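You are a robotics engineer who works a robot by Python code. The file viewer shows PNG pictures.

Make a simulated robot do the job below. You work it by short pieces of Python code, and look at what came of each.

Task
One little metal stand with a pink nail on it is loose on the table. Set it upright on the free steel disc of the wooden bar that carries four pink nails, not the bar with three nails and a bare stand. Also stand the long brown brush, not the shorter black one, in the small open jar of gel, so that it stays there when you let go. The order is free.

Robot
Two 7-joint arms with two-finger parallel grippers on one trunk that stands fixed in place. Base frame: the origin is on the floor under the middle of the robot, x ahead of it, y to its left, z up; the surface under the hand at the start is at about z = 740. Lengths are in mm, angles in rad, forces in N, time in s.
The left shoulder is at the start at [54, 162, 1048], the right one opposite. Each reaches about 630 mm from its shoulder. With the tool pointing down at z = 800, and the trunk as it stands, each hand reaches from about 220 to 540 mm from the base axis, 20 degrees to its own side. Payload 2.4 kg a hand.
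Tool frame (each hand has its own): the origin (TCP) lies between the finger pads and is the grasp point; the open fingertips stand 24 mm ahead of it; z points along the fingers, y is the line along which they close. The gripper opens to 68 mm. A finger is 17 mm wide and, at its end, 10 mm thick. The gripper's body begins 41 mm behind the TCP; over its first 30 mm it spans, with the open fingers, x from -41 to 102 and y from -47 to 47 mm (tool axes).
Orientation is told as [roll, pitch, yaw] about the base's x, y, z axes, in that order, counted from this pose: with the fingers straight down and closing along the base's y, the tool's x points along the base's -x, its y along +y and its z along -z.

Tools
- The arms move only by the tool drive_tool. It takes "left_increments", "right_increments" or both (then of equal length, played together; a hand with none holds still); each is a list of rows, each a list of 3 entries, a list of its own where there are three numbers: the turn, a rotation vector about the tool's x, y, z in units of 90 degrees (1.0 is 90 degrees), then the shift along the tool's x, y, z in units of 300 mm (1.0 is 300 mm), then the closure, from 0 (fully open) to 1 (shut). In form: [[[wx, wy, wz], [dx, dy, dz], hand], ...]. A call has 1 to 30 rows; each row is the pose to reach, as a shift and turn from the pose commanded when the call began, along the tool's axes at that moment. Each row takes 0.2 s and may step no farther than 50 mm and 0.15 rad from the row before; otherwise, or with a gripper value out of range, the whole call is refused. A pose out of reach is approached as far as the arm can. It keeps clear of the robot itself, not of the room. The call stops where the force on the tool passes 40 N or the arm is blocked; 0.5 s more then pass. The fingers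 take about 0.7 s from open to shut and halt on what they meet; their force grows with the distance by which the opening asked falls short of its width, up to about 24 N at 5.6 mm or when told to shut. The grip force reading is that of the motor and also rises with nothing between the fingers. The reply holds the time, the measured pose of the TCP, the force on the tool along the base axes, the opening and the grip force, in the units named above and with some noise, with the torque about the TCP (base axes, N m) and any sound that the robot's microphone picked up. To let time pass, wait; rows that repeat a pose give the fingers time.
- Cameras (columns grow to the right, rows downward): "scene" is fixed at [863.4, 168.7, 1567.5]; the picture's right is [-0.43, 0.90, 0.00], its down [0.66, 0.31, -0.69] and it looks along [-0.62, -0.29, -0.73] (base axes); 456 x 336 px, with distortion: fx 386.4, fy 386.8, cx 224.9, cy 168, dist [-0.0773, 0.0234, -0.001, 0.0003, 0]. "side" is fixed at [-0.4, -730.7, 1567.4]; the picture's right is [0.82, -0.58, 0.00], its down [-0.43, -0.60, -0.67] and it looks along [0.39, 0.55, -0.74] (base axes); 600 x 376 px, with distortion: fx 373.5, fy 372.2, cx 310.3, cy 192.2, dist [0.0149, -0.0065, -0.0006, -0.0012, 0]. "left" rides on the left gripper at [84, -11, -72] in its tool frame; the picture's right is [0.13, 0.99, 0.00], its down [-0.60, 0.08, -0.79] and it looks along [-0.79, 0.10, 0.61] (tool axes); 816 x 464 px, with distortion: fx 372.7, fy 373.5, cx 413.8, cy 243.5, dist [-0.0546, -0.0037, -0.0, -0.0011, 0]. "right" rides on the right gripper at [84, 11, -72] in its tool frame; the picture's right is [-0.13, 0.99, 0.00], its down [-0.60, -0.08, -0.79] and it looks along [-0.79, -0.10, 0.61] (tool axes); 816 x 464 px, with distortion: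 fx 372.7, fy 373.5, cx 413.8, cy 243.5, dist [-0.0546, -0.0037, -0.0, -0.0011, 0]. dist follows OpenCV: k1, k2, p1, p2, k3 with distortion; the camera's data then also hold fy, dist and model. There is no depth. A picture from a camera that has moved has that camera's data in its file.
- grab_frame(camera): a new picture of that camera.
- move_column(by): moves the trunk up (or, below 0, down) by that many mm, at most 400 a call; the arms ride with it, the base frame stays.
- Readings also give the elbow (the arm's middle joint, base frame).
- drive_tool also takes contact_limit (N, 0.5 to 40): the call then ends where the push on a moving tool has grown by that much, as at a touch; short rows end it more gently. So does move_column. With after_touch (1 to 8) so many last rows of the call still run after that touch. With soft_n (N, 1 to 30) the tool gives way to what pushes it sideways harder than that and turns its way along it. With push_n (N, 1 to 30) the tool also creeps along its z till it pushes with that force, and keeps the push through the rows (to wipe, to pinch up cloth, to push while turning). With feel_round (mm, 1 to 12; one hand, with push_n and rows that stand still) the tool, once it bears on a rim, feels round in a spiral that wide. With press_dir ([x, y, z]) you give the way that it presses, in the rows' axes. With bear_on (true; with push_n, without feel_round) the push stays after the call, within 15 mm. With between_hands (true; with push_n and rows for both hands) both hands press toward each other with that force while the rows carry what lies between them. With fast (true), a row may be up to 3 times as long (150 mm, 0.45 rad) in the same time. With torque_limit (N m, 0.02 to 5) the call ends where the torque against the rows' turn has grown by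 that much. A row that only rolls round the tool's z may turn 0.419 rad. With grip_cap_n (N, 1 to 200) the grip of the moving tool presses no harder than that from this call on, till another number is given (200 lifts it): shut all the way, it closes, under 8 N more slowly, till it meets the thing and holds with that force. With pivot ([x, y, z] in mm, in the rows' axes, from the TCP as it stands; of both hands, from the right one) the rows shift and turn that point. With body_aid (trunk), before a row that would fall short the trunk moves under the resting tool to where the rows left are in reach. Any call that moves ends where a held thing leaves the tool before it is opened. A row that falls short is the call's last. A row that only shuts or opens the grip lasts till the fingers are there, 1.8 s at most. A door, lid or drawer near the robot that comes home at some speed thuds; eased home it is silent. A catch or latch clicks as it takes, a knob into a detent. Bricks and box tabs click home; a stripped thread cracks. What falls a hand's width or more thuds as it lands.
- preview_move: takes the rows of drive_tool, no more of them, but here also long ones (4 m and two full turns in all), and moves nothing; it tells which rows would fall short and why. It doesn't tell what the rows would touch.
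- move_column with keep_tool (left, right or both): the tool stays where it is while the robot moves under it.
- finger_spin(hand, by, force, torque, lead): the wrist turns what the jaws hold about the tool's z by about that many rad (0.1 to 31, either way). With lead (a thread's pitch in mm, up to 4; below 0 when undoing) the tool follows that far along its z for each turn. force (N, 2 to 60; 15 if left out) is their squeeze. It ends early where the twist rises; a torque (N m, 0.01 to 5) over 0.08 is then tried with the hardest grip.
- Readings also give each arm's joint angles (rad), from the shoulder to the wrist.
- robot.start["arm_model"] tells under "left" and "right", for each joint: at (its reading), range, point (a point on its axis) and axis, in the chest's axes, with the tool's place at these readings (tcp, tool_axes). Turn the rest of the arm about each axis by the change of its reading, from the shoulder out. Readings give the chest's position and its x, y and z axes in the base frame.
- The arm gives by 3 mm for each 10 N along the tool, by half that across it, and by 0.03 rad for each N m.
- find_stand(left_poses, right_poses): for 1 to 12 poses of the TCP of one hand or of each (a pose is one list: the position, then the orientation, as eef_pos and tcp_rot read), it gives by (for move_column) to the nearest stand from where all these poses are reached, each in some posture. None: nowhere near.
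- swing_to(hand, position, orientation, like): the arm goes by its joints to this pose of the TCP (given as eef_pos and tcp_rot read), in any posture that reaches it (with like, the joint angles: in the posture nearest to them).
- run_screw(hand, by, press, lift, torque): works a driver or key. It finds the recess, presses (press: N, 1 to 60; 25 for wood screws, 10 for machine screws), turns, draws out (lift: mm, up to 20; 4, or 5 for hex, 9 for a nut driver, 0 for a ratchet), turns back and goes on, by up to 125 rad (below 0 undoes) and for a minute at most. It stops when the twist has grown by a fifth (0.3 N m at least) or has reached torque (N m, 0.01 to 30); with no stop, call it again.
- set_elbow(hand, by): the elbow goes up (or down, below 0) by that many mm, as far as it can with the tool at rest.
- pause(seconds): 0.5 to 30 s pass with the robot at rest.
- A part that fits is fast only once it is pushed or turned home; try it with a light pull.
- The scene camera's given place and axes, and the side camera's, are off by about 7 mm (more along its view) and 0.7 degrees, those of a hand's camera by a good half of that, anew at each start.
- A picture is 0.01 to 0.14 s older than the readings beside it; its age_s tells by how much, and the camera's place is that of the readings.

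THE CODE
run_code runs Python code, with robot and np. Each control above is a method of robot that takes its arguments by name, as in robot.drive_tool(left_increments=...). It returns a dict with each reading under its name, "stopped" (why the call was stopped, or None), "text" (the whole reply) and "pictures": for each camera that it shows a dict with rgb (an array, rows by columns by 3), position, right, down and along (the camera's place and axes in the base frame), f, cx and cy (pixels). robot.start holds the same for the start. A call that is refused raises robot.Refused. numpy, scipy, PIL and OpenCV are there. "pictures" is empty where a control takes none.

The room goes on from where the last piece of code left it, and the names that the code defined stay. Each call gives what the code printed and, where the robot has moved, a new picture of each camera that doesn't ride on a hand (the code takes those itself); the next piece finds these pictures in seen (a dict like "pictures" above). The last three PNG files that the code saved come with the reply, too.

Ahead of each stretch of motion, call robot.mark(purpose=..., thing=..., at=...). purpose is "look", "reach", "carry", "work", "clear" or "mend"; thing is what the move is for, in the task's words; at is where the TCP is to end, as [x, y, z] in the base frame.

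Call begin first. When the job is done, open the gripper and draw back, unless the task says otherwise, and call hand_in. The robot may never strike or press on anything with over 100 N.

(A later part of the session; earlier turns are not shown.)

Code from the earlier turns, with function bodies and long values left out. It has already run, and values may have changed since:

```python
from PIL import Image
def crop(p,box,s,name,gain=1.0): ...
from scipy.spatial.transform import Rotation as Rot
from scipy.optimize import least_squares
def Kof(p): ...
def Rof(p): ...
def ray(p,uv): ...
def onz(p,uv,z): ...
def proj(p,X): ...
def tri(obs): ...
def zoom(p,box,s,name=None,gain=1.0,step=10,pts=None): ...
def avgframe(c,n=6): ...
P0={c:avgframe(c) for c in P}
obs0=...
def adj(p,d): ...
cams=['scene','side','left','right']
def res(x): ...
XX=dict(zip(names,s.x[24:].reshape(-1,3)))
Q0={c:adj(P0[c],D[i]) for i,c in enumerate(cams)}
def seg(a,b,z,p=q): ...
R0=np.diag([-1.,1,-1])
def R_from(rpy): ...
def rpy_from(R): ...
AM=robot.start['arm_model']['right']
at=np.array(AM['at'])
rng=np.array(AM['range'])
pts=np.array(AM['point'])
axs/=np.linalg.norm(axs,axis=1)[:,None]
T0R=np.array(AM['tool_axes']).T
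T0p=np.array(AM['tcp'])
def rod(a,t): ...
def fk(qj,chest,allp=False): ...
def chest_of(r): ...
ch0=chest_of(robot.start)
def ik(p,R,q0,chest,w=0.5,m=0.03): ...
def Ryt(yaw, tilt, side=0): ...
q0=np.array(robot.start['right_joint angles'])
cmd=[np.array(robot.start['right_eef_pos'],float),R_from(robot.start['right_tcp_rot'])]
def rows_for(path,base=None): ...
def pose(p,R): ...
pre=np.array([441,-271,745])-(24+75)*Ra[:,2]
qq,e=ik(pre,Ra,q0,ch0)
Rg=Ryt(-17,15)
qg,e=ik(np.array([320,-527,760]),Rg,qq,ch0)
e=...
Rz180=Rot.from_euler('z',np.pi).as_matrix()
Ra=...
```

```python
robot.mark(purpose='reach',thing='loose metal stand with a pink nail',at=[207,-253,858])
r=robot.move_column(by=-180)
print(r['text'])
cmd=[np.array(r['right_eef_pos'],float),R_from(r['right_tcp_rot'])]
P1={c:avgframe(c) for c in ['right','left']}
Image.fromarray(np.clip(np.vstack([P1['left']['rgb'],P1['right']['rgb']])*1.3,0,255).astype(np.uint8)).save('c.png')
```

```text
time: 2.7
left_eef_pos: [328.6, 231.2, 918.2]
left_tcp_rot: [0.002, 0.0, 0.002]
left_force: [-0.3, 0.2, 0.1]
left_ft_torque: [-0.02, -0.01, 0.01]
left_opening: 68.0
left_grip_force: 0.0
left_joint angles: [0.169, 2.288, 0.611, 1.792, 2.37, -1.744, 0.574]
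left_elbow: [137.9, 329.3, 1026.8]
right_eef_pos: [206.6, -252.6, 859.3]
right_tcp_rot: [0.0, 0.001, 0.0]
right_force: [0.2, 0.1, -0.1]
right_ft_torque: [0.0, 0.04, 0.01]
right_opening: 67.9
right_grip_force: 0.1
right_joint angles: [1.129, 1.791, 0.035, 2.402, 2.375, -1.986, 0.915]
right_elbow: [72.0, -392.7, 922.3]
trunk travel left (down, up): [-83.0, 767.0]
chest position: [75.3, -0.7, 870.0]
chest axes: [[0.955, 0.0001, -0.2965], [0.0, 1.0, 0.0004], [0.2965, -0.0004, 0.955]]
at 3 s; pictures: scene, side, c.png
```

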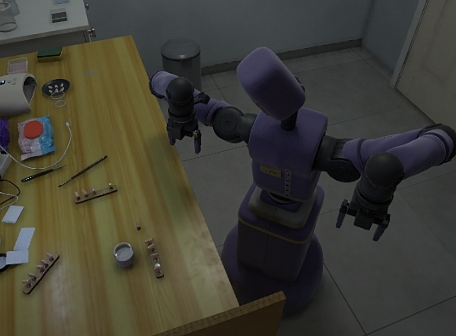

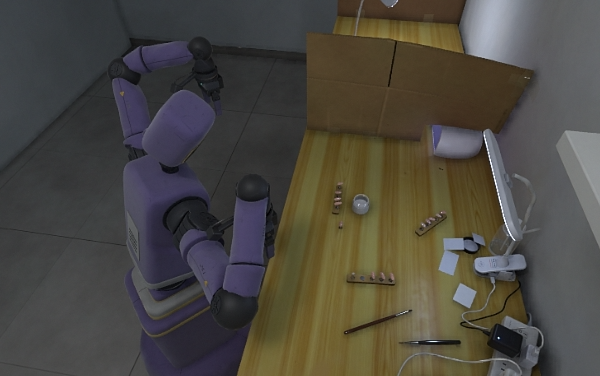

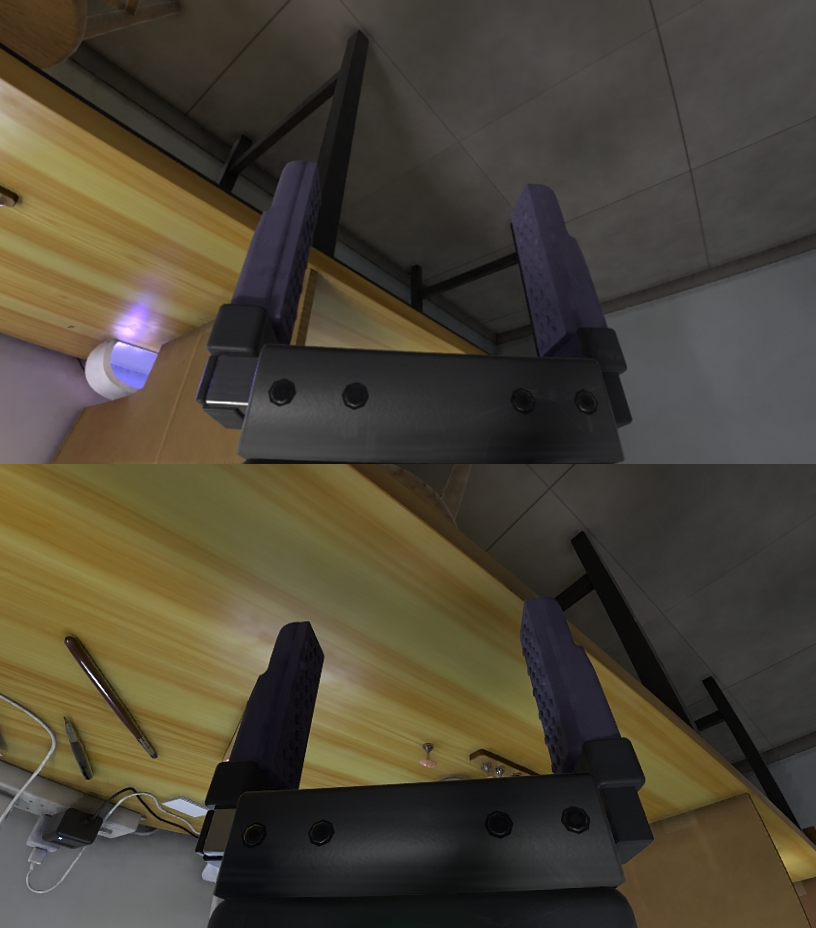

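```python
zoom(P1['right'],(405,265,535,320),9,'a.png',1.5)
zoom(P1['right'],(50,160,180,305),6,'b.png',1.5)
ch=chest_of(r);qc=np.array(r['right_joint angles'])
for tilt in (0,5,10,15):
    Ra=Ryt(50,tilt);Rb=Ryt(45,tilt)
    path=[(np.array([441,-271,745])-90*Ra[:,2],Ra,0),(np.array([441,-271,745])-24*Ra[:,2],Ra,0),(np.array([515,-168,790])-24*Rb[:,2],Rb,0),(np.array([515,-168,750])-24*Rb[:,2],Rb,0)]
    print(tilt,robot.preview_move(right_increments=rows_for(path))['text'])
    qq=qc
    for p,R,g in path:
        qq,e=ik(np.array(p),R,qq,ch);print('  ',np.round(qq,2),round(e,1),np.round(fk(qq,ch,True)[2][3]))
```

```text
0 right hand would fall short: row 3, 4 (row 3: joint 2 at its end (1 is at the shoulder); short by 28.0 mm and 0.017 rad; another posture of the arm reaches the last pose; with body_aid the robot looks for a place from which the rows are in reach)
   [-0.34  2.43  0.55  1.36  2.28 -1.47 -0.62] 0.0 [ 222. -308. 1005.]
   [-0.43  2.38  0.5   1.49  2.2  -1.27 -0.56] 0.0 [ 230. -318.  985.]
   [-1.    2.54  1.57  1.17  1.71 -1.72 -0.21] 23.6 [ 295. -277.  922.]
   [-1.1   2.54  1.57  1.19  1.66 -1.66 -0.2 ] 17.4 [ 299. -277.  902.]
5 right hand would fall short: row 3 (row 3: joint 2 at its end (1 is at the shoulder); short by 10.0 mm and 0.0 rad; another posture of the arm reaches the last pose; with body_aid the robot looks for a place from which the rows are in reach)
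   [-0.28  2.35  0.54  1.42  2.28 -1.42 -0.63] 0.0 [ 207. -323. 1001.]
   [-0.4   2.31  0.5   1.54  2.2  -1.22 -0.57] 0.0 [ 218. -330.  982.]
   [-1.    2.54  1.57  1.15  1.73 -1.68 -0.23] 11.7 [ 295. -277.  922.]
   [-1.09  2.54  1.57  1.16  1.68 -1.62 -0.22] 5.4 [ 299. -277.  903.]
10 every row is in reach
   [-0.23  2.27  0.52  1.48  2.27 -1.37 -0.64] 0.0 [ 193. -338.  995.]
   [-0.36  2.25  0.48  1.58  2.21 -1.16 -0.59] 0.0 [ 207. -342.  977.]
   [-0.95  2.54  1.46  1.13  1.82 -1.59 -0.26] 0.1 [ 292. -277.  930.]
   [-1.02  2.5   1.44  1.21  1.79 -1.49 -0.23] 0.0 [ 292. -286.  913.]
15 every row is in reach
   [ 1.71  1.07 -0.78  1.52  1.58 -1.98 -0.43] 0.0 [ 223. -364.  863.]
   [ 1.52  1.1  -0.82  1.61  1.54 -1.77 -0.42] 0.0 [ 214. -367.  839.]
   [ 1.81  0.6  -0.96  1.23  1.37 -1.84 -0.22] 0.0 [ 300. -281.  869.]
   [ 1.7   0.64 -0.97  1.3   1.35 -1.75 -0.21] 0.0 [ 295. -289.  846.]
at 3 s; pictures: scene, side, a.png, b.png
```

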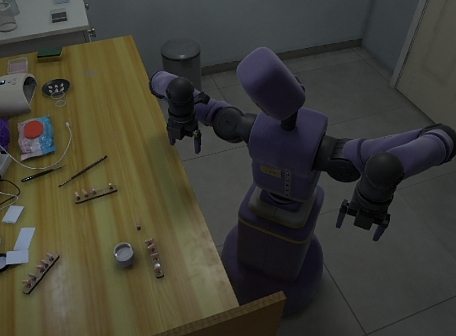

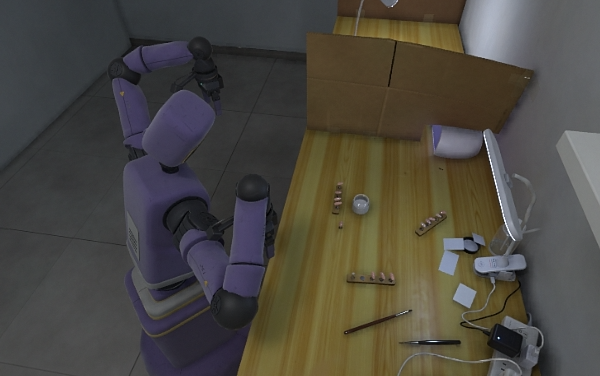

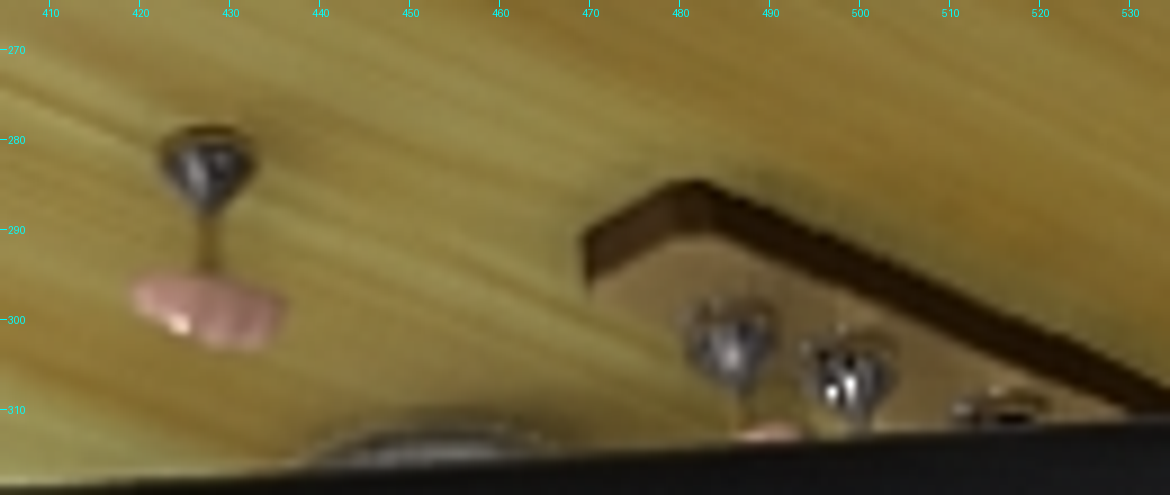

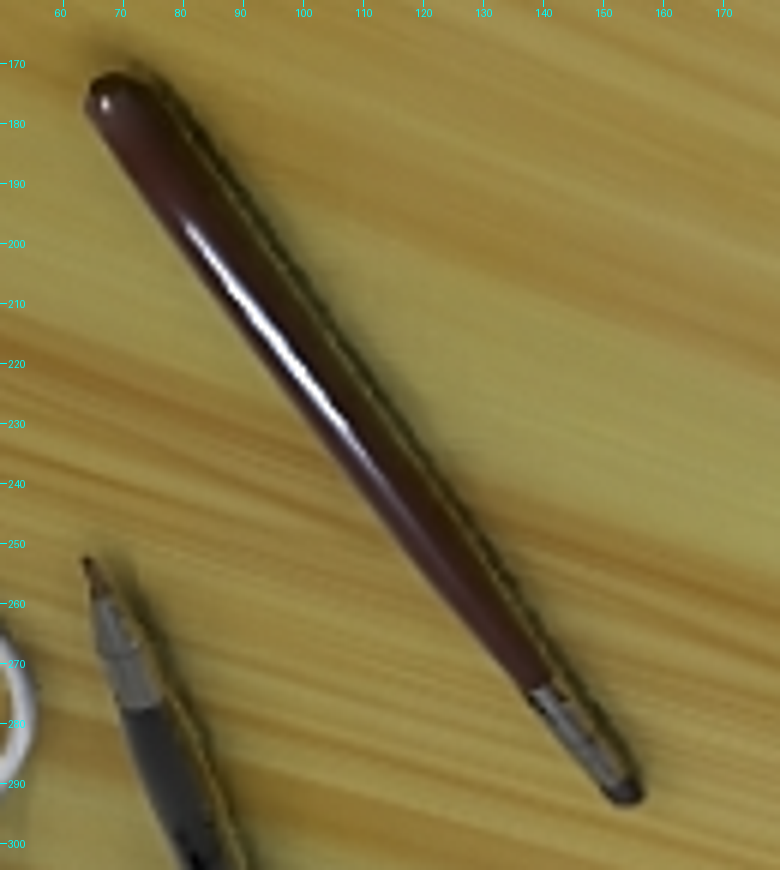

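```python
from scipy.spatial.transform import Slerp
G=[0.0]
def line(p1,R1,g1=None,vmax=35,wmax=0.11,nmin=2,start=None):
    p0,Rc=start or cmd; p1=np.array(p1,float); g0=G[0]; g1=g0 if g1 is None else g1
    rv=Rot.from_matrix(Rc.T@R1).as_rotvec()
    n=max(nmin,int(np.ceil(1.3*max(np.linalg.norm(p1-p0)/vmax,np.linalg.norm(rv)/wmax))))
    out=[]
    for i in range(1,n+1):
        t=i/n; s=0.4*t+0.6*(3*t*t-2*t**3)
        out.append((p0+(p1-p0)*s,Rc@Rot.from_rotvec(rv*s).as_matrix(),g0+(g1-g0)*t))
    return out
def show(r):
    print('t',r['time'],'stopped',r['stopped']);
    for k in ['eef_pos','tcp_rot','force','ft_torque','opening','grip_force','joint angles','elbow']: print(' ',k,r['right_'+k])
    print('  chest',r['chest position'])
    for l in r['text'].split('\n'):
        if not l.startswith(('left_','right_','time','chest','trunk')): print('  >>',l)
def go(path,**kw):
    global last
    r=robot.drive_tool(right_increments=rows_for(path),**kw); last=r
    if r['stopped']:
        cmd[0]=np.array(r['right_eef_pos'],float);cmd[1]=R_from(r['right_tcp_rot'])
    else:
        cmd[0]=np.array(path[-1][0],float);cmd[1]=path[-1][1]
    G[0]=path[-1][2]
    show(r);print('  cmd',np.round(cmd[0],1),np.round(rpy_from(cmd[1]),3))
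    return r
def full(p,name,gain=1.3,s=1):
    im=Image.fromarray(np.clip(p['rgb']*gain,0,255).astype(np.uint8)); im.resize((im.width*s,im.height*s),Image.BICUBIC).save(name)
Ra=Ryt(52,15)
pre=np.array([441,-271,745])-85*Ra[:,2]
path=line(pre,Ra,1-42/68)
print(len(path),robot.preview_move(right_increments=rows_for(path))['text'])
robot.mark(purpose='reach',thing='loose metal stand with a pink nail',at=[float(v) for v in pre])
r=go(path)
P2=avgframe('right');r2=r
full(P2,'c.png',1.3,2)
```

```text
12 every row is in reach
t 6.5 stopped None
  eef_pos [426.1, -288.4, 827.6]
  tcp_rot [0.004, -0.259, 0.911]
  force [0.4, -0.1, -0.4]
  ft_torque [0.02, -0.02, 0.02]
  opening 41.1
  grip_force 0.0
  joint angles [-0.19, 2.131, 0.553, 1.552, 2.22, -1.365, -0.663]
  elbow [174.6, -356.4, 979.9]
  chest [75.7, -0.7, 870.8]
  >> right joints allow a turn about the tool's z of: [4.014, -2.443]
  cmd [ 427.5 -288.3  827.1] [ 0.    -0.262  0.908]
at 6 s; pictures: scene, side, c.png
```

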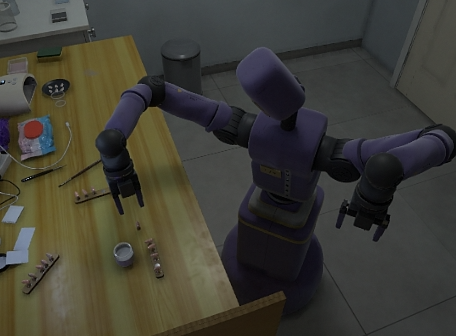

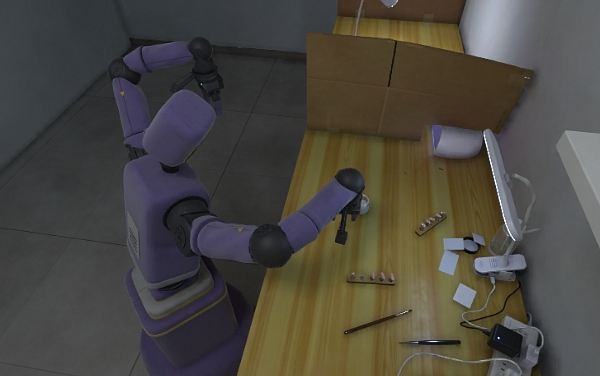

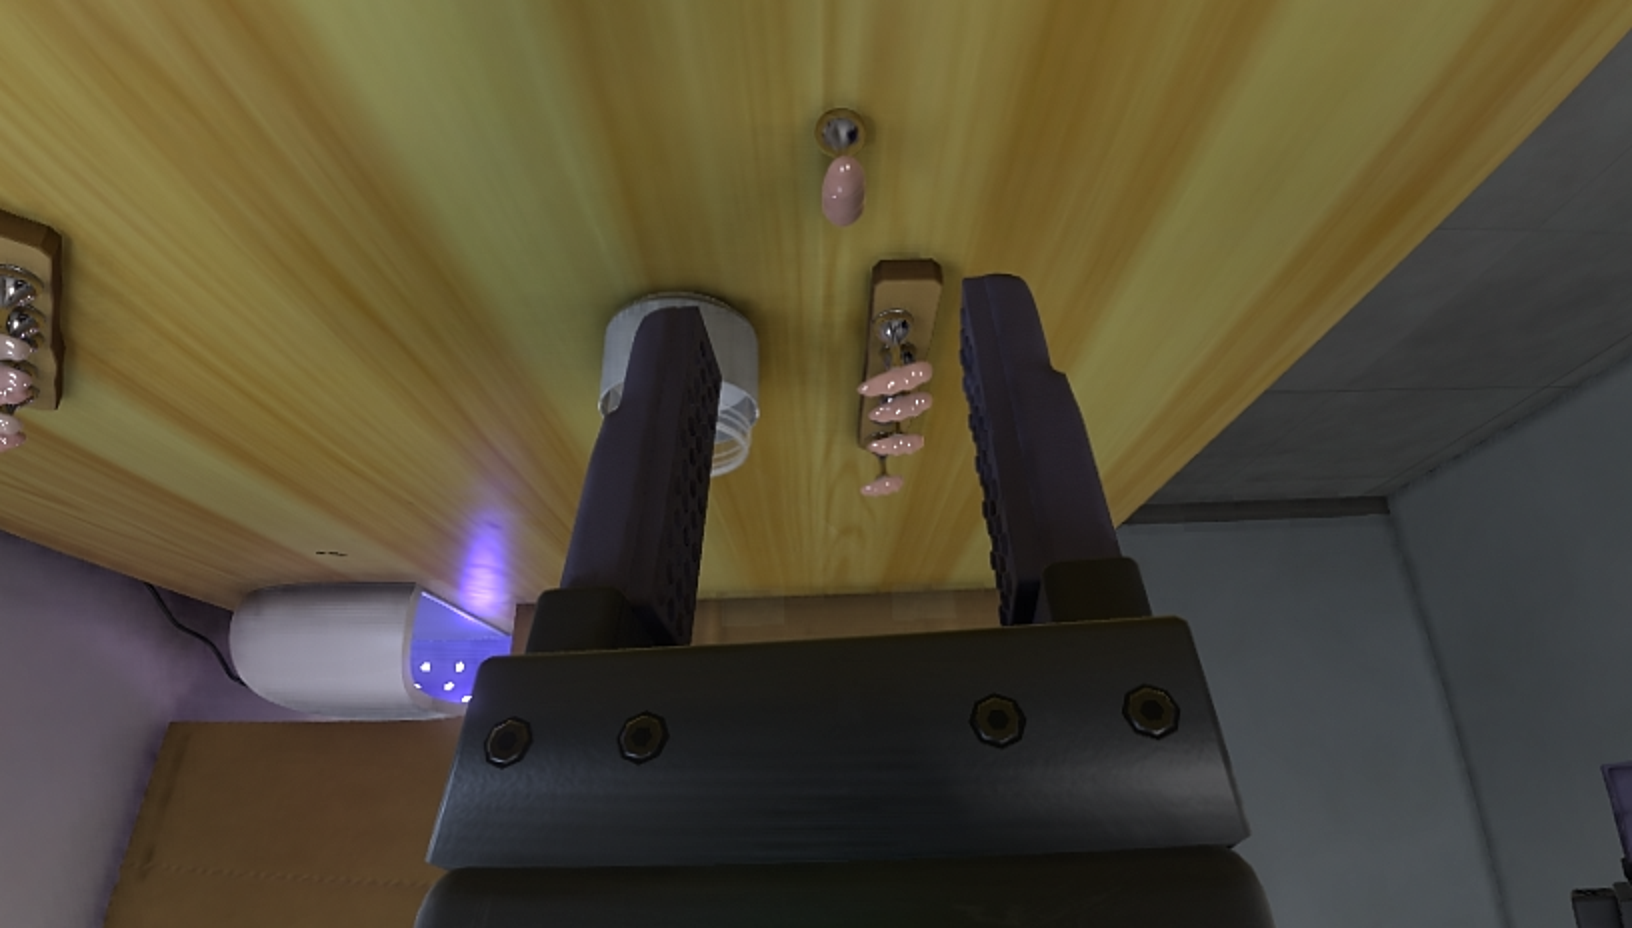

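```python
i1=zoom(P2,(390,45,455,125),10,None,1.6); i2=zoom(P2,(415,120,485,255),7,None,1.6)
im=Image.new('RGB',(1140,945)); im.paste(i1,(0,0)); im.paste(i2,(650,0)); im.save('a.png')
def toolpts(r,X): return np.array(r['right_eef_pos'])+np.atleast_2d(X)@R_from(r['right_tcp_rot']).T
def fing(o): return np.array([[x,s*(o/2+d),z] for s in(-1,1) for x in(-8.5,8.5) for d in(0,10) for z in (24,)]+[[x,s*o/2,z] for s in(-1,1) for x in(-8.5,8.5) for z in (12,0,-12,-24)])
i1=zoom(P2,(280,120,580,330),4,None,2.5,pts=proj(P2,toolpts(r2,fing(41.1))));i1.save('b.png')
i1=zoom(P0['right'],(240,120,630,330),4,None,2.5,pts=proj(P0['right'],toolpts(robot.start,fing(68))));i1.save('c.png')
print({k:v for k,v in P2.items() if k!='rgb'})
for i in range(3):
    p=robot.grab_frame(camera='right');print(p.keys(),p['pictures']['right']['position'],p['pictures']['right']['along'])
```

```text
{'position': array([ 356.9, -361.8,  874.7]), 'right': array([-0.7072,  0.7061,  0.0354]), 'down': array([0.2964, 0.2508, 0.9216]), 'along': array([ 0.6418,  0.6622, -0.3867]), 'f': 372.7, 'cx': 413.8, 'cy': 243.5, 'fy': 373.5, 'dist': array([-0.0546, -0.0037, -0.    , -0.0011,  0.    ]), 'model': 'radial', 'age_s': 0.03}
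dict_keys(['stopped', 'text', 'taken', 'pictures']) [ 356.9 -361.8  874.7] [ 0.6418  0.6622 -0.3867]
dict_keys(['stopped', 'text', 'taken', 'pictures']) [ 356.9 -361.8  874.7] [ 0.6418  0.6622 -0.3867]
dict_keys(['stopped', 'text', 'taken', 'pictures']) [ 356.9 -361.8  874.7] [ 0.6418  0.6622 -0.3867]
at 6 s; pictures: a.png, b.png, c.png
```

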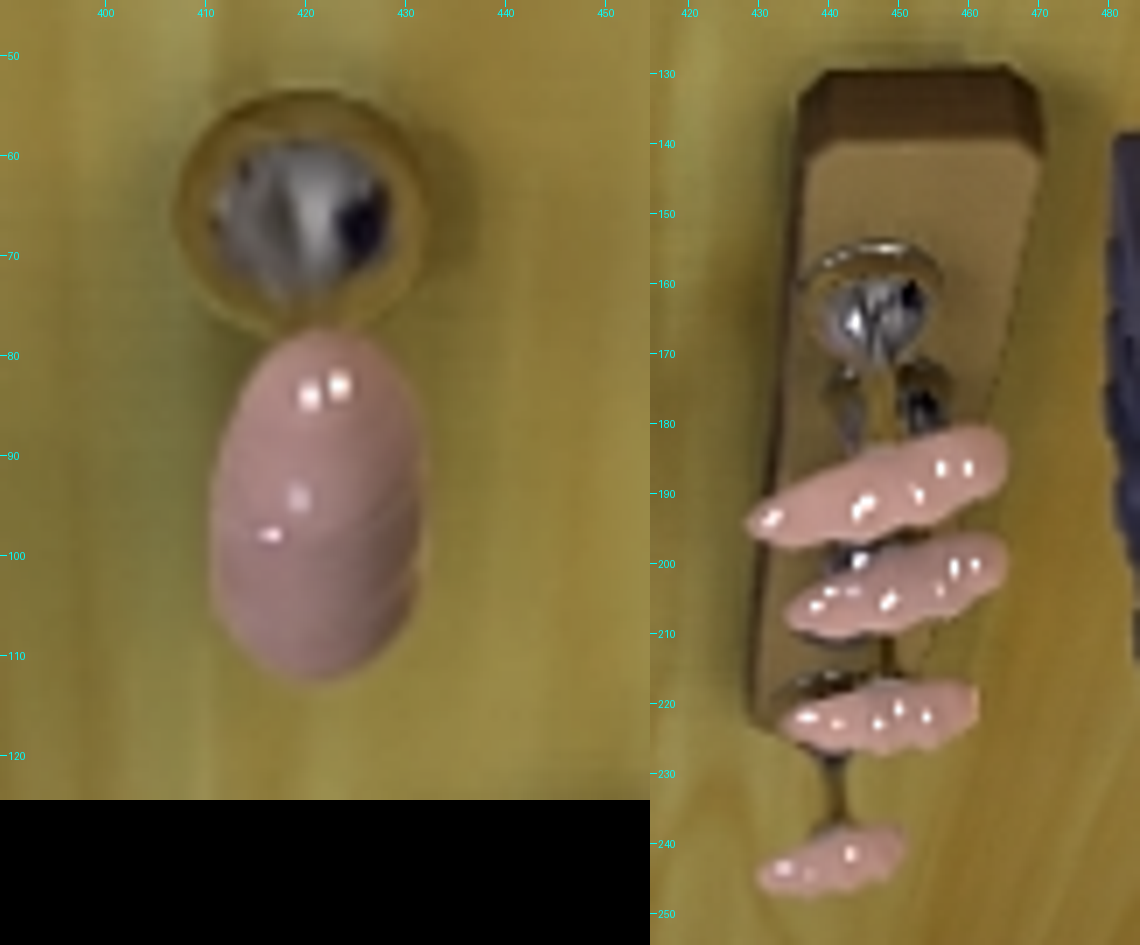

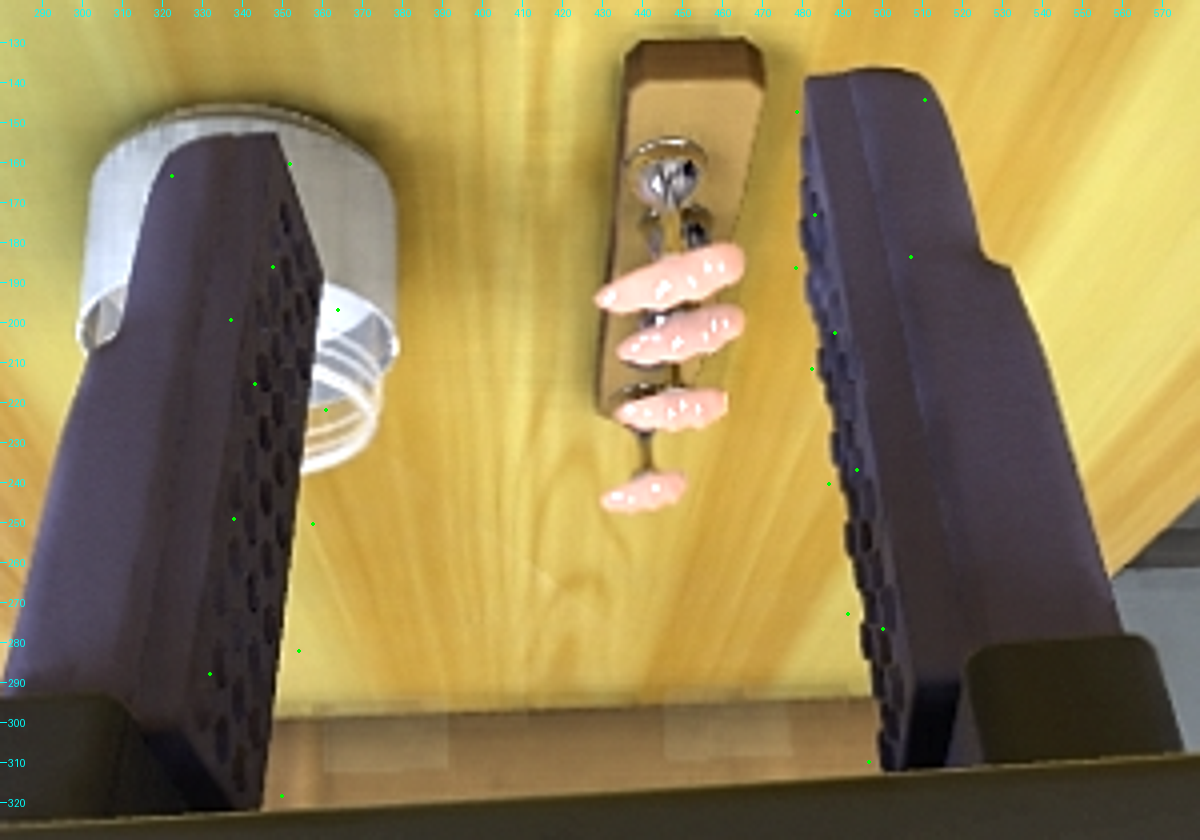

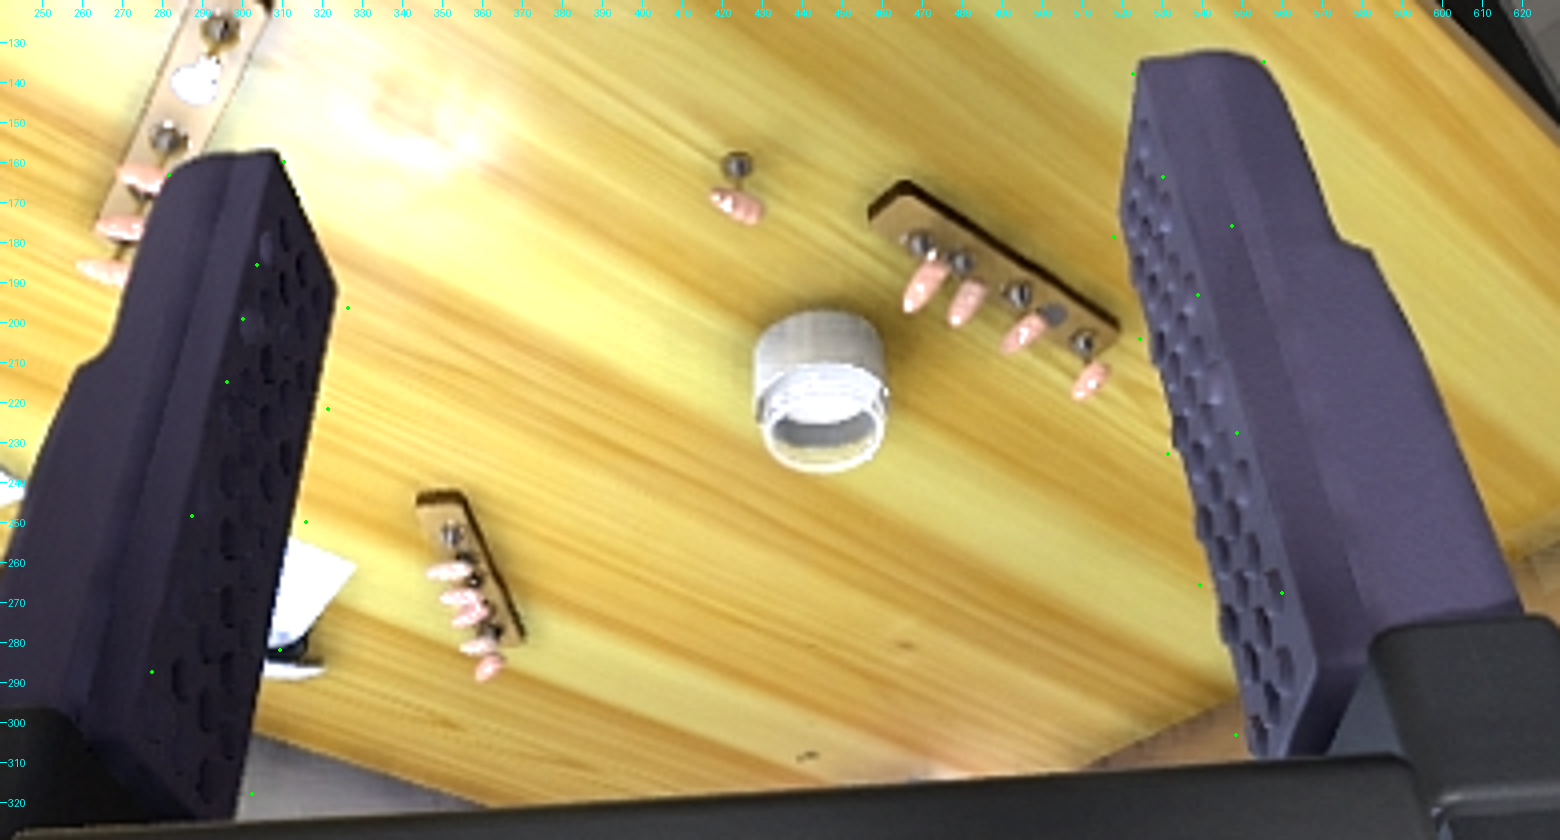

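```python
V={'scene':(P0['scene'],'scene'),'side':(P0['side'],'side'),'left':(P0['left'],'left'),'right':(P0['right'],'right'),'r1':(P1['right'],'right'),'r2':(P2,'right')}
obs={k:dict(v) for k,v in obs0.items()}
def add(view,**kw):
    for k,uv in kw.items(): obs.setdefault(k,{})[view]=uv
add('r1',sbase=(427.5,282),snail=(427.5,299),b1=(485.7,302.2),b2=(498.8,305.7),bfer=(139.6,274.6),btip=(154.5,293))
add('r2',sbase=(419.4,65.8),snail=(421.3,95.3),b1=(446.5,163),n1=(447,189.5),n2=(449.6,203),n3=(447.4,222),n5=(440.5,242.7))
add('r2',barend=(453,139.3));add('r1',barend=(475,292.6));add('right',barend=(461.2,171.3));add('side',barend=(335,211.8))
# nominal camera in tool frame
Rt=R_from(r2['right_tcp_rot']);pt=np.array(r2['right_eef_pos'])
print(Rt.T@(P2['position']-pt),Rt.T@Rof(P2))
Rt0=R_from(robot.start['right_tcp_rot']);print(Rt0.T@(P0['right']['position']-np.array(robot.start['right_eef_pos'])),Rt0.T@Rof(P0['right']))
CT=dict(P2);CT['position']=Rt.T@(P2['position']-pt);CT['right'],CT['down'],CT['along']=(Rt.T@Rof(P2)).T
tobs=[((8.5,-34,24),(308.5,157)),((-8.5,-34,24),(323.5,192.5)),((8.5,34,24),(524.3,134.5)),((-8.5,34,24),(519,174))]
def BA(verbose=True):
    global XX,Q,CTa
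    names=[n for n in obs if len(obs[n])>1];vs=list(V)
    X0=np.array([tri([(V[c][0],uv) for c,uv in obs[n].items()])[0] for n in names])
    nv=len(vs)
    def cams_(x):
        D=x[:24].reshape(4,6);E=x[24:24+6*nv].reshape(nv,6)
        return {v:adj(V[v][0],D[cams.index(V[v][1])]+E[i]) for i,v in enumerate(vs)},D,E
    def res(x):
        Qv,D,E=cams_(x);X=x[24+6*nv:].reshape(-1,3);r=[]
        for i in range(4):
            k=1 if i<2 else .55
            r+=list(D[i,:3]/(np.array([4,4,6])*k))+list(D[i,3:]/(0.008*k))
        r+=list((E/np.array([.4,.4,.4,.0015,.0015,.0015])).ravel())
        c=adj(CT,D[3])
        for Xt,uv in tobs: r+=list((proj(c,Xt)[0]-uv)/1.0)
        for v in vs:
            idx=[i for i,n in enumerate(names) if v in obs[n]]
            if idx: r+=list(((proj(Qv[v],X[idx])-np.array([obs[names[i]][v] for i in idx]))/0.5).ravel())
        return np.array(r)
    s=least_squares(res,np.r_[np.zeros(24+6*nv),X0.ravel()],x_scale='jac',loss='soft_l1',f_scale=2)
    Q,D,E=cams_(s.x);XX=dict(zip(names,s.x[24+6*nv:].reshape(-1,3)));CTa=adj(CT,D[3])
    if verbose:
        np.set_printoptions(suppress=True)
        print('cost',s.cost);print(np.round(D,4));print(np.round(E[3:],4))
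        for n in names: print(n,np.round(XX[n],1),{v:tuple(np.round(proj(Q[v],XX[n])[0]-uv,1).tolist()) for v,uv in obs[n].items()})
        print([np.round(proj(CTa,Xt)[0]-uv,1) for Xt,uv in tobs])
BA()
```

```text
[ 84.99911889   9.97004153 -71.20644676] [[-0.12933587 -0.60320718 -0.78699926]
 [ 0.99158048 -0.07728641 -0.10363115]
 [ 0.00161255 -0.79389424  0.60814943]]
[ 82.95169276   9.86578049 -71.21708393] [[-0.12958448 -0.60355189 -0.78670363]
 [ 0.99154282 -0.07800885 -0.1034724 ]
 [ 0.00107042 -0.79360395  0.6086136 ]]
cost 20.31235131872854
[[ 1.5003 -0.6213  1.7123 -0.002   0.0071 -0.0062]
 [ 0.8478 -1.5738  5.2665  0.0041  0.009   0.0007]
 [ 0.21   -1.8975 -2.4542  0.005  -0.0011  0.0025]
 [-0.6589  1.5852  3.1977 -0.0041  0.0078  0.0027]]
[[ 0.1441  0.021  -0.0771 -0.      0.0009  0.0003]
 [-0.0058  0.1344  0.0101 -0.0008  0.0001  0.0002]
 [-0.1129 -0.1629 -0.053   0.0006 -0.0003 -0.0001]]
sbase [ 439.8 -267.4  738.1] {'scene': (0.2, 0.2), 'side': (-0.1, 0.2), 'right': (0.2, 0.3), 'r1': (0.0, 0.3), 'r2': (0.0, -0.2)}
snail [ 439.3 -268.   756.6] {'scene': (-0.1, -0.1), 'side': (-0.3, -0.2), 'right': (-0.0, -0.4), 'r1': (-0.2, -0.2), 'r2': (-0.1, 0.2)}
disc [ 513.1 -164.7  745.9] {'scene': (-0.1, -0.1), 'right': (-0.0, 0.2), 'left': (0.1, -0.2)}
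b1 [ 472.6 -210.5  746.9] {'side': (0.6, -0.0), 'right': (0.1, 0.2), 'left': (-0.0, -0.1), 'r1': (0.1, -0.0), 'r2': (0.1, -0.1)}
b2 [ 482.8 -196.8  746.6] {'scene': (0.1, -0.2), 'right': (0.3, 0.1), 'left': (0.0, 0.1), 'r1': (-0.3, -0.1)}
b3 [ 500.4 -177.4  746.2] {'scene': (-0.4, -0.1), 'right': (0.2, -0.1), 'left': (0.0, 0.0)}
b5 [ 527.3 -153.1  746.8] {'scene': (0.3, -0.3), 'side': (0.4, 0.4), 'right': (0.0, 0.0), 'left': (0.1, 0.1)}
n1 [ 473.5 -211.2  765.1] {'scene': (0.0, 0.4), 'side': (-0.3, 0.1), 'right': (-0.2, -0.2), 'left': (-0.1, 0.2), 'r2': (0.0, 0.1)}
n2 [ 483.3 -197.1  764.7] {'scene': (0.2, 0.1), 'side': (-0.2, -0.1), 'right': (0.1, -0.1), 'left': (-0.1, -0.2), 'r2': (-0.2, 0.1)}
n3 [ 501.  -177.9  764.9] {'scene': (0.1, 0.0), 'side': (-0.1, -0.2), 'right': (-0.1, 0.1), 'left': (-0.1, 0.2), 'r2': (0.1, -0.2)}
n5 [ 528.5 -153.3  764.9] {'scene': (0.0, -0.1), 'side': (0.3, -0.1), 'right': (-0.0, 0.1), 'left': (0.1, -0.3), 'r2': (-0.0, 0.0)}
rim [ 528.2 -247.3  777.6] {'scene': (-0.4, -0.2), 'side': (0.1, -0.3), 'right': (0.1, -0.3)}
bend [ 261.4 -503.6  738.7] {'scene': (0.3, -0.0), 'side': (0.1, 0.2), 'right': (0.0, 0.1)}
bfer [ 384.6 -540.   741. ] {'scene': (-0.2, 0.1), 'side': (-0.1, -0.7), 'right': (-0.1, 0.2), 'r1': (-0.2, -0.4)}
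btip [ 423.9 -553.6  738.8] {'scene': (-0.1, 0.2), 'side': (-0.2, 0.2), 'right': (-0.3, -0.4), 'r1': (0.3, 0.4)}
disc2 [ 382.8 -424.4  743.9] {'scene': (0.0, -0.0), 'side': (0.0, 0.0), 'right': (0.0, 0.0)}
barend [ 458.8 -220.9  743.1] {'r2': (-0.0, -0.2), 'r1': (0.3, 0.4), 'right': (-0.0, 0.0), 'side': (0.0, 0.4)}
[array([-0.1, -0.8]), array([1.2, 0.9]), array([-0.6, -0.8]), array([-0.4,  1.1])]
at 6 s; pictures: none, as the robot has not moved
```

```python
CT['position']=np.array([84.,11,-72])
def tcp_from_cam(p):
    R=Rof(p)@Rof(CT).T; U,_,Vt=np.linalg.svd(R);R=U@Vt
    return p['position']-R@CT['position'],R
for p in (P0['right'],P1['right'],P2):
    a,b=tcp_from_cam(p);print(np.round(a,1),np.round(rpy_from(b),4))
BA()
z=XX['snail'][2]
print('nail len',seg((421.8,77.2),(421.2,112.8),z,Q['r2']),'wid',seg((410.5,97),(432,97),z,Q['r2']))
print('nail r0',seg((417.3,168.2),(430.2,173.6),z,Q['right']))
print('base',seg((406.8,65.8),(432.2,65.8),XX['sbase'][2],Q['r2']))
print('near end',tri([(Q['r2'],(421.8,79)),(Q['r1'],(419.8,297.3)),(Q['right'],(418,168.3))]))
print('far end',tri([(Q['r2'],(421.2,110)),(Q['r1'],(435,300.3)),(Q['right'],(429,173.3))]))
print('bar bottom',tri([(Q['r2'],(452.5,129.3)),(Q['r1'],(474.7,287)),(Q['right'],(460.7,168.2))]))
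```

```text
[ 207.7 -254.1 1037. ] [0.0006 0.0015 0.0017]
[ 205.6 -252.5  858.2] [0.0019 0.001  0.0001]
[ 426.4 -289.6  826.6] [ 0.004 -0.259  0.911]
cost 20.641292359672157
[[ 1.4114 -0.3757  1.0298 -0.0024  0.0068 -0.005 ]
 [ 0.8555 -1.1559  3.6416  0.0036  0.0097  0.0013]
 [ 0.2048 -1.9826 -2.4432  0.005  -0.0012  0.0027]
 [-1.8106  0.2742  2.993  -0.0055  0.0079  0.0029]]
[[ 0.1536  0.0795 -0.1044 -0.0004  0.0008  0.0004]
 [-0.0155  0.1495  0.0809 -0.0008  0.0002  0.0001]
 [-0.0475 -0.2145 -0.0798  0.0008 -0.0001 -0.0001]]
sbase [ 440.1 -268.4  736.9] {'scene': (0.2, 0.2), 'side': (-0.1, 0.2), 'right': (0.2, 0.4), 'r1': (0.0, 0.3), 'r2': (0.0, -0.2)}
snail [ 439.6 -269.1  755.5] {'scene': (-0.2, -0.1), 'side': (-0.2, -0.2), 'right': (-0.0, -0.3), 'r1': (-0.2, -0.2), 'r2': (-0.1, 0.2)}
disc [ 513.6 -165.5  744.9] {'scene': (-0.1, -0.0), 'right': (-0.0, 0.2), 'left': (0.1, -0.2)}
b1 [ 473.  -211.4  745.8] {'side': (0.6, -0.0), 'right': (0.1, 0.2), 'left': (-0.0, -0.1), 'r1': (0.0, -0.0), 'r2': (0.1, -0.1)}
b2 [ 483.2 -197.7  745.5] {'scene': (0.1, -0.2), 'right': (0.4, 0.1), 'left': (0.0, 0.1), 'r1': (-0.3, -0.1)}
b3 [ 500.8 -178.3  745.1] {'scene': (-0.4, -0.1), 'right': (0.2, -0.1), 'left': (0.0, 0.0)}
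b5 [ 527.8 -153.9  745.7] {'scene': (0.3, -0.3), 'side': (0.4, 0.4), 'right': (0.0, 0.0), 'left': (0.1, 0.1)}
n1 [ 473.9 -212.1  764. ] {'scene': (0.0, 0.4), 'side': (-0.3, 0.1), 'right': (-0.2, -0.2), 'left': (-0.1, 0.2), 'r2': (0.0, 0.1)}
n2 [ 483.7 -198.1  763.6] {'scene': (0.2, 0.1), 'side': (-0.2, -0.1), 'right': (0.1, -0.1), 'left': (-0.1, -0.2), 'r2': (-0.2, 0.1)}
n3 [ 501.4 -178.7  763.8] {'scene': (0.1, 0.0), 'side': (-0.1, -0.2), 'right': (-0.1, 0.1), 'left': (-0.1, 0.2), 'r2': (0.1, -0.2)}
n5 [ 529.  -154.1  763.8] {'scene': (0.0, -0.1), 'side': (0.2, -0.1), 'right': (-0.0, 0.1), 'left': (0.1, -0.3), 'r2': (-0.0, 0.0)}
rim [ 528.6 -248.4  776.6] {'scene': (-0.5, -0.2), 'side': (0.1, -0.3), 'right': (0.1, -0.3)}
bend [ 261.1 -504.9  737.6] {'scene': (0.3, -0.1), 'side': (0.1, 0.2), 'right': (0.0, 0.1)}
bfer [ 384.5 -541.6  740. ] {'scene': (-0.2, 0.1), 'side': (-0.1, -0.7), 'right': (-0.1, 0.2), 'r1': (-0.1, -0.3)}
btip [ 423.8 -555.2  737.8] {'scene': (-0.1, 0.2), 'side': (-0.2, 0.2), 'right': (-0.3, -0.4), 'r1': (0.3, 0.4)}
disc2 [ 382.8 -425.8  742.9] {'scene': (0.0, -0.0), 'side': (0.0, 0.1), 'right': (0.0, 0.0)}
barend [ 459.2 -221.9  741.9] {'r2': (-0.0, -0.2), 'r1': (0.3, 0.4), 'right': (0.0, 0.1), 'side': (0.0, 0.4)}
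[array([-0.2, -0.8]), array([1.2, 0.9]), array([-0.6, -0.8]), array([-0.4,  1. ])]
nail len (array([ 432.6, -276.2,  755.5]), array([ 446.9, -261.5,  755.5]), np.float64(20.5), np.float64(45.7)) wid (array([ 443.3, -271.9,  755.5]), array([ 437. , -265.1,  755.5]), np.float64(9.2), np.float64(133.1))
nail r0 (array([ 434.7, -276.7,  755.5]), array([ 445.5, -261.6,  755.5]), np.float64(18.6), np.float64(54.1))
base (array([ 444. , -272.5,  736.9]), array([ 436.2, -264.2,  736.9]), np.float64(11.4), np.float64(133.4))
near end (array([ 433.21561901, -275.78758055,  756.70826491]), [array([-0.4,  1.9]), array([-0.1, -0.2]), array([-0.1, -0.4])])
far end (array([ 445.80355867, -262.52723595,  754.65174394]), [array([ 0., -1.]), array([-0.4,  0.3]), array([0.5, 0. ])])
bar bottom (array([ 459.03382709, -221.84056118,  735.30036938]), [array([-0.3,  0.2]), array([-0.1,  0.2]), array([ 0.1, -0.3])])
at 6 s; pictures: none, as the robot has not moved
```

```python
Ra=Ryt(46,15)
gp=XX['snail']-20*Ra[:,2]+np.array([0.4,0.4,0])
path=line(gp,Ra,1-22/68,vmax=14)
print(len(path),robot.preview_move(right_increments=rows_for(path))['text'])
robot.mark(purpose='reach',thing='loose metal stand with a pink nail',at=[float(v) for v in gp])
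r=go(path);r3=r
P3=avgframe('right');print(tcp_from_cam(P3)[0])
full(P3,'c.png',1.3,1)
zoom(P3,(340,100,510,230),7,'a.png',2.0,pts=proj(CTa,[[0,0,20],[8.5,-11,27],[8.5,11,27],[-8.5,-11,27],[-8.5,11,27]]))
```

```text
6 every row is in reach
t 8.0 stopped None
  eef_pos [435.6, -272.4, 773.2]
  tcp_rot [-0.002, -0.258, 0.807]
  force [0.7, -0.4, 0.0]
  ft_torque [0.01, 0.0, 0.02]
  opening 21.7
  grip_force 0.1
  joint angles [-0.291, 2.138, 0.504, 1.674, 2.142, -1.141, -0.483]
  elbow [188.3, -358.7, 968.4]
  chest [75.8, -0.7, 870.8]
  >> right joints allow a turn about the tool's z of: [3.84, -2.618]
  cmd [ 436.4 -272.4  774.8] [ 0.    -0.262  0.803]
[ 435.65473946 -272.27313381  773.03760592]
at 8 s; pictures: scene, side, c.png, a.png
```

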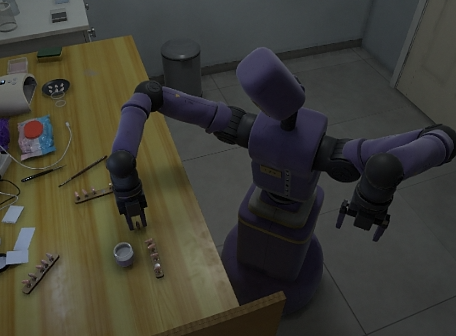

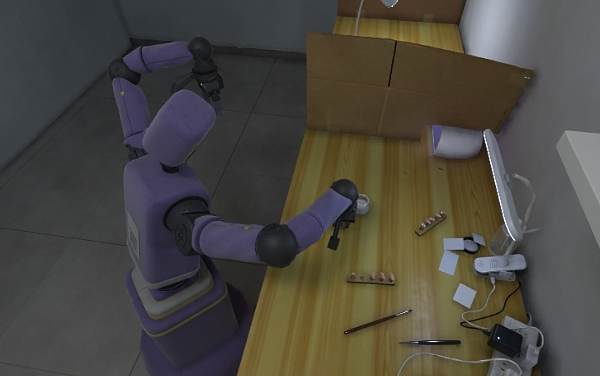

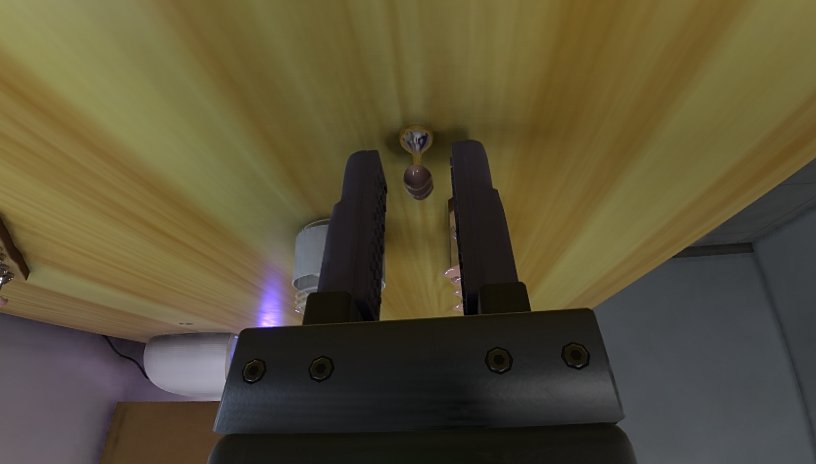

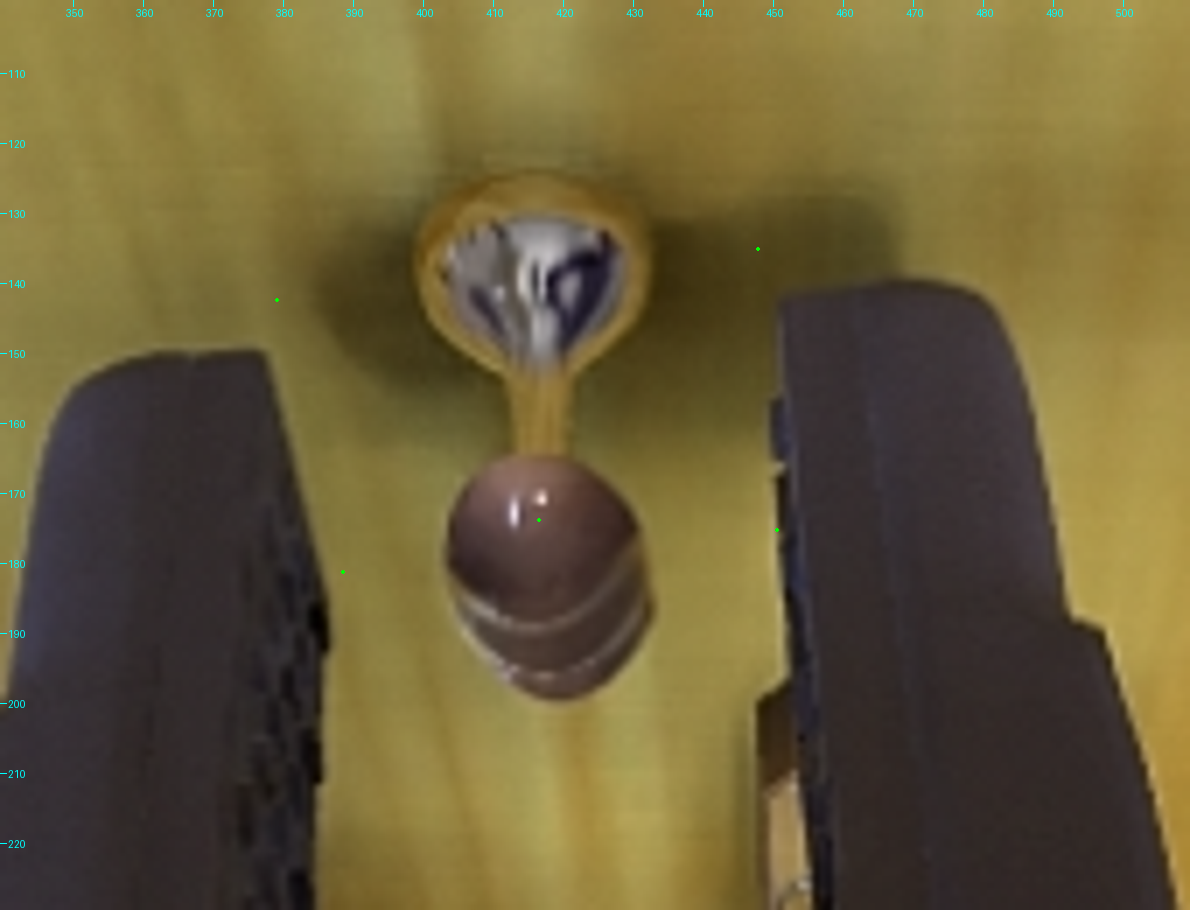

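```python
V['r3']=(P3,'right');add('r3',sbase=(415.6,137.8),snail=(417.8,181.5))
BA(False)
a,b=tcp_from_cam(P3)
for n in ('sbase','snail','disc','n3','n5'): print(n,np.round(XX[n],1),np.round(b.T@(XX[n]-a),1))
nt=b.T@(XX['snail']-a)
if abs(nt[0])<2.5 and abs(nt[1])<1 and 14<nt[2]<21:
    r=go([(cmd[0],cmd[1],1.0)],grip_cap_n=8);r4=r
    P4=avgframe('right');print(tcp_from_cam(P4)[0])
    zoom(P4,(340,100,510,230),7,'a.png',2.0)
```

```text
sbase [ 439.9 -268.1  737.9] [ 3.1 -0.2 35.5]
snail [ 439.4 -268.6  756. ] [-0.8 -0.2 17.8]
disc [ 513.3 -165.2  745.8] [-119.8   18.2   59.8]
n3 [ 501.1 -178.3  764.7] [-107.2   17.8   36.9]
n5 [ 528.6 -153.7  764.8] [-142.8   15.1   46.2]
t 9.4 stopped None
  eef_pos [435.1, -273.6, 774.3]
  tcp_rot [0.0, -0.264, 0.807]
  force [-1.0, 0.5, -0.2]
  ft_torque [-0.03, -0.02, 0.0]
  opening 8.2
  grip_force 9.4
  joint angles [-0.288, 2.133, 0.506, 1.674, 2.143, -1.143, -0.487]
  elbow [186.5, -359.7, 967.8]
  chest [75.7, -0.7, 870.8]
  >> right joints allow a turn about the tool's z of: [3.84, -2.618]
  cmd [ 436.4 -272.4  774.8] [ 0.    -0.262  0.803]
[ 435.51398771 -273.28169853  773.05848859]
at 9 s; pictures: scene, side, a.png
```

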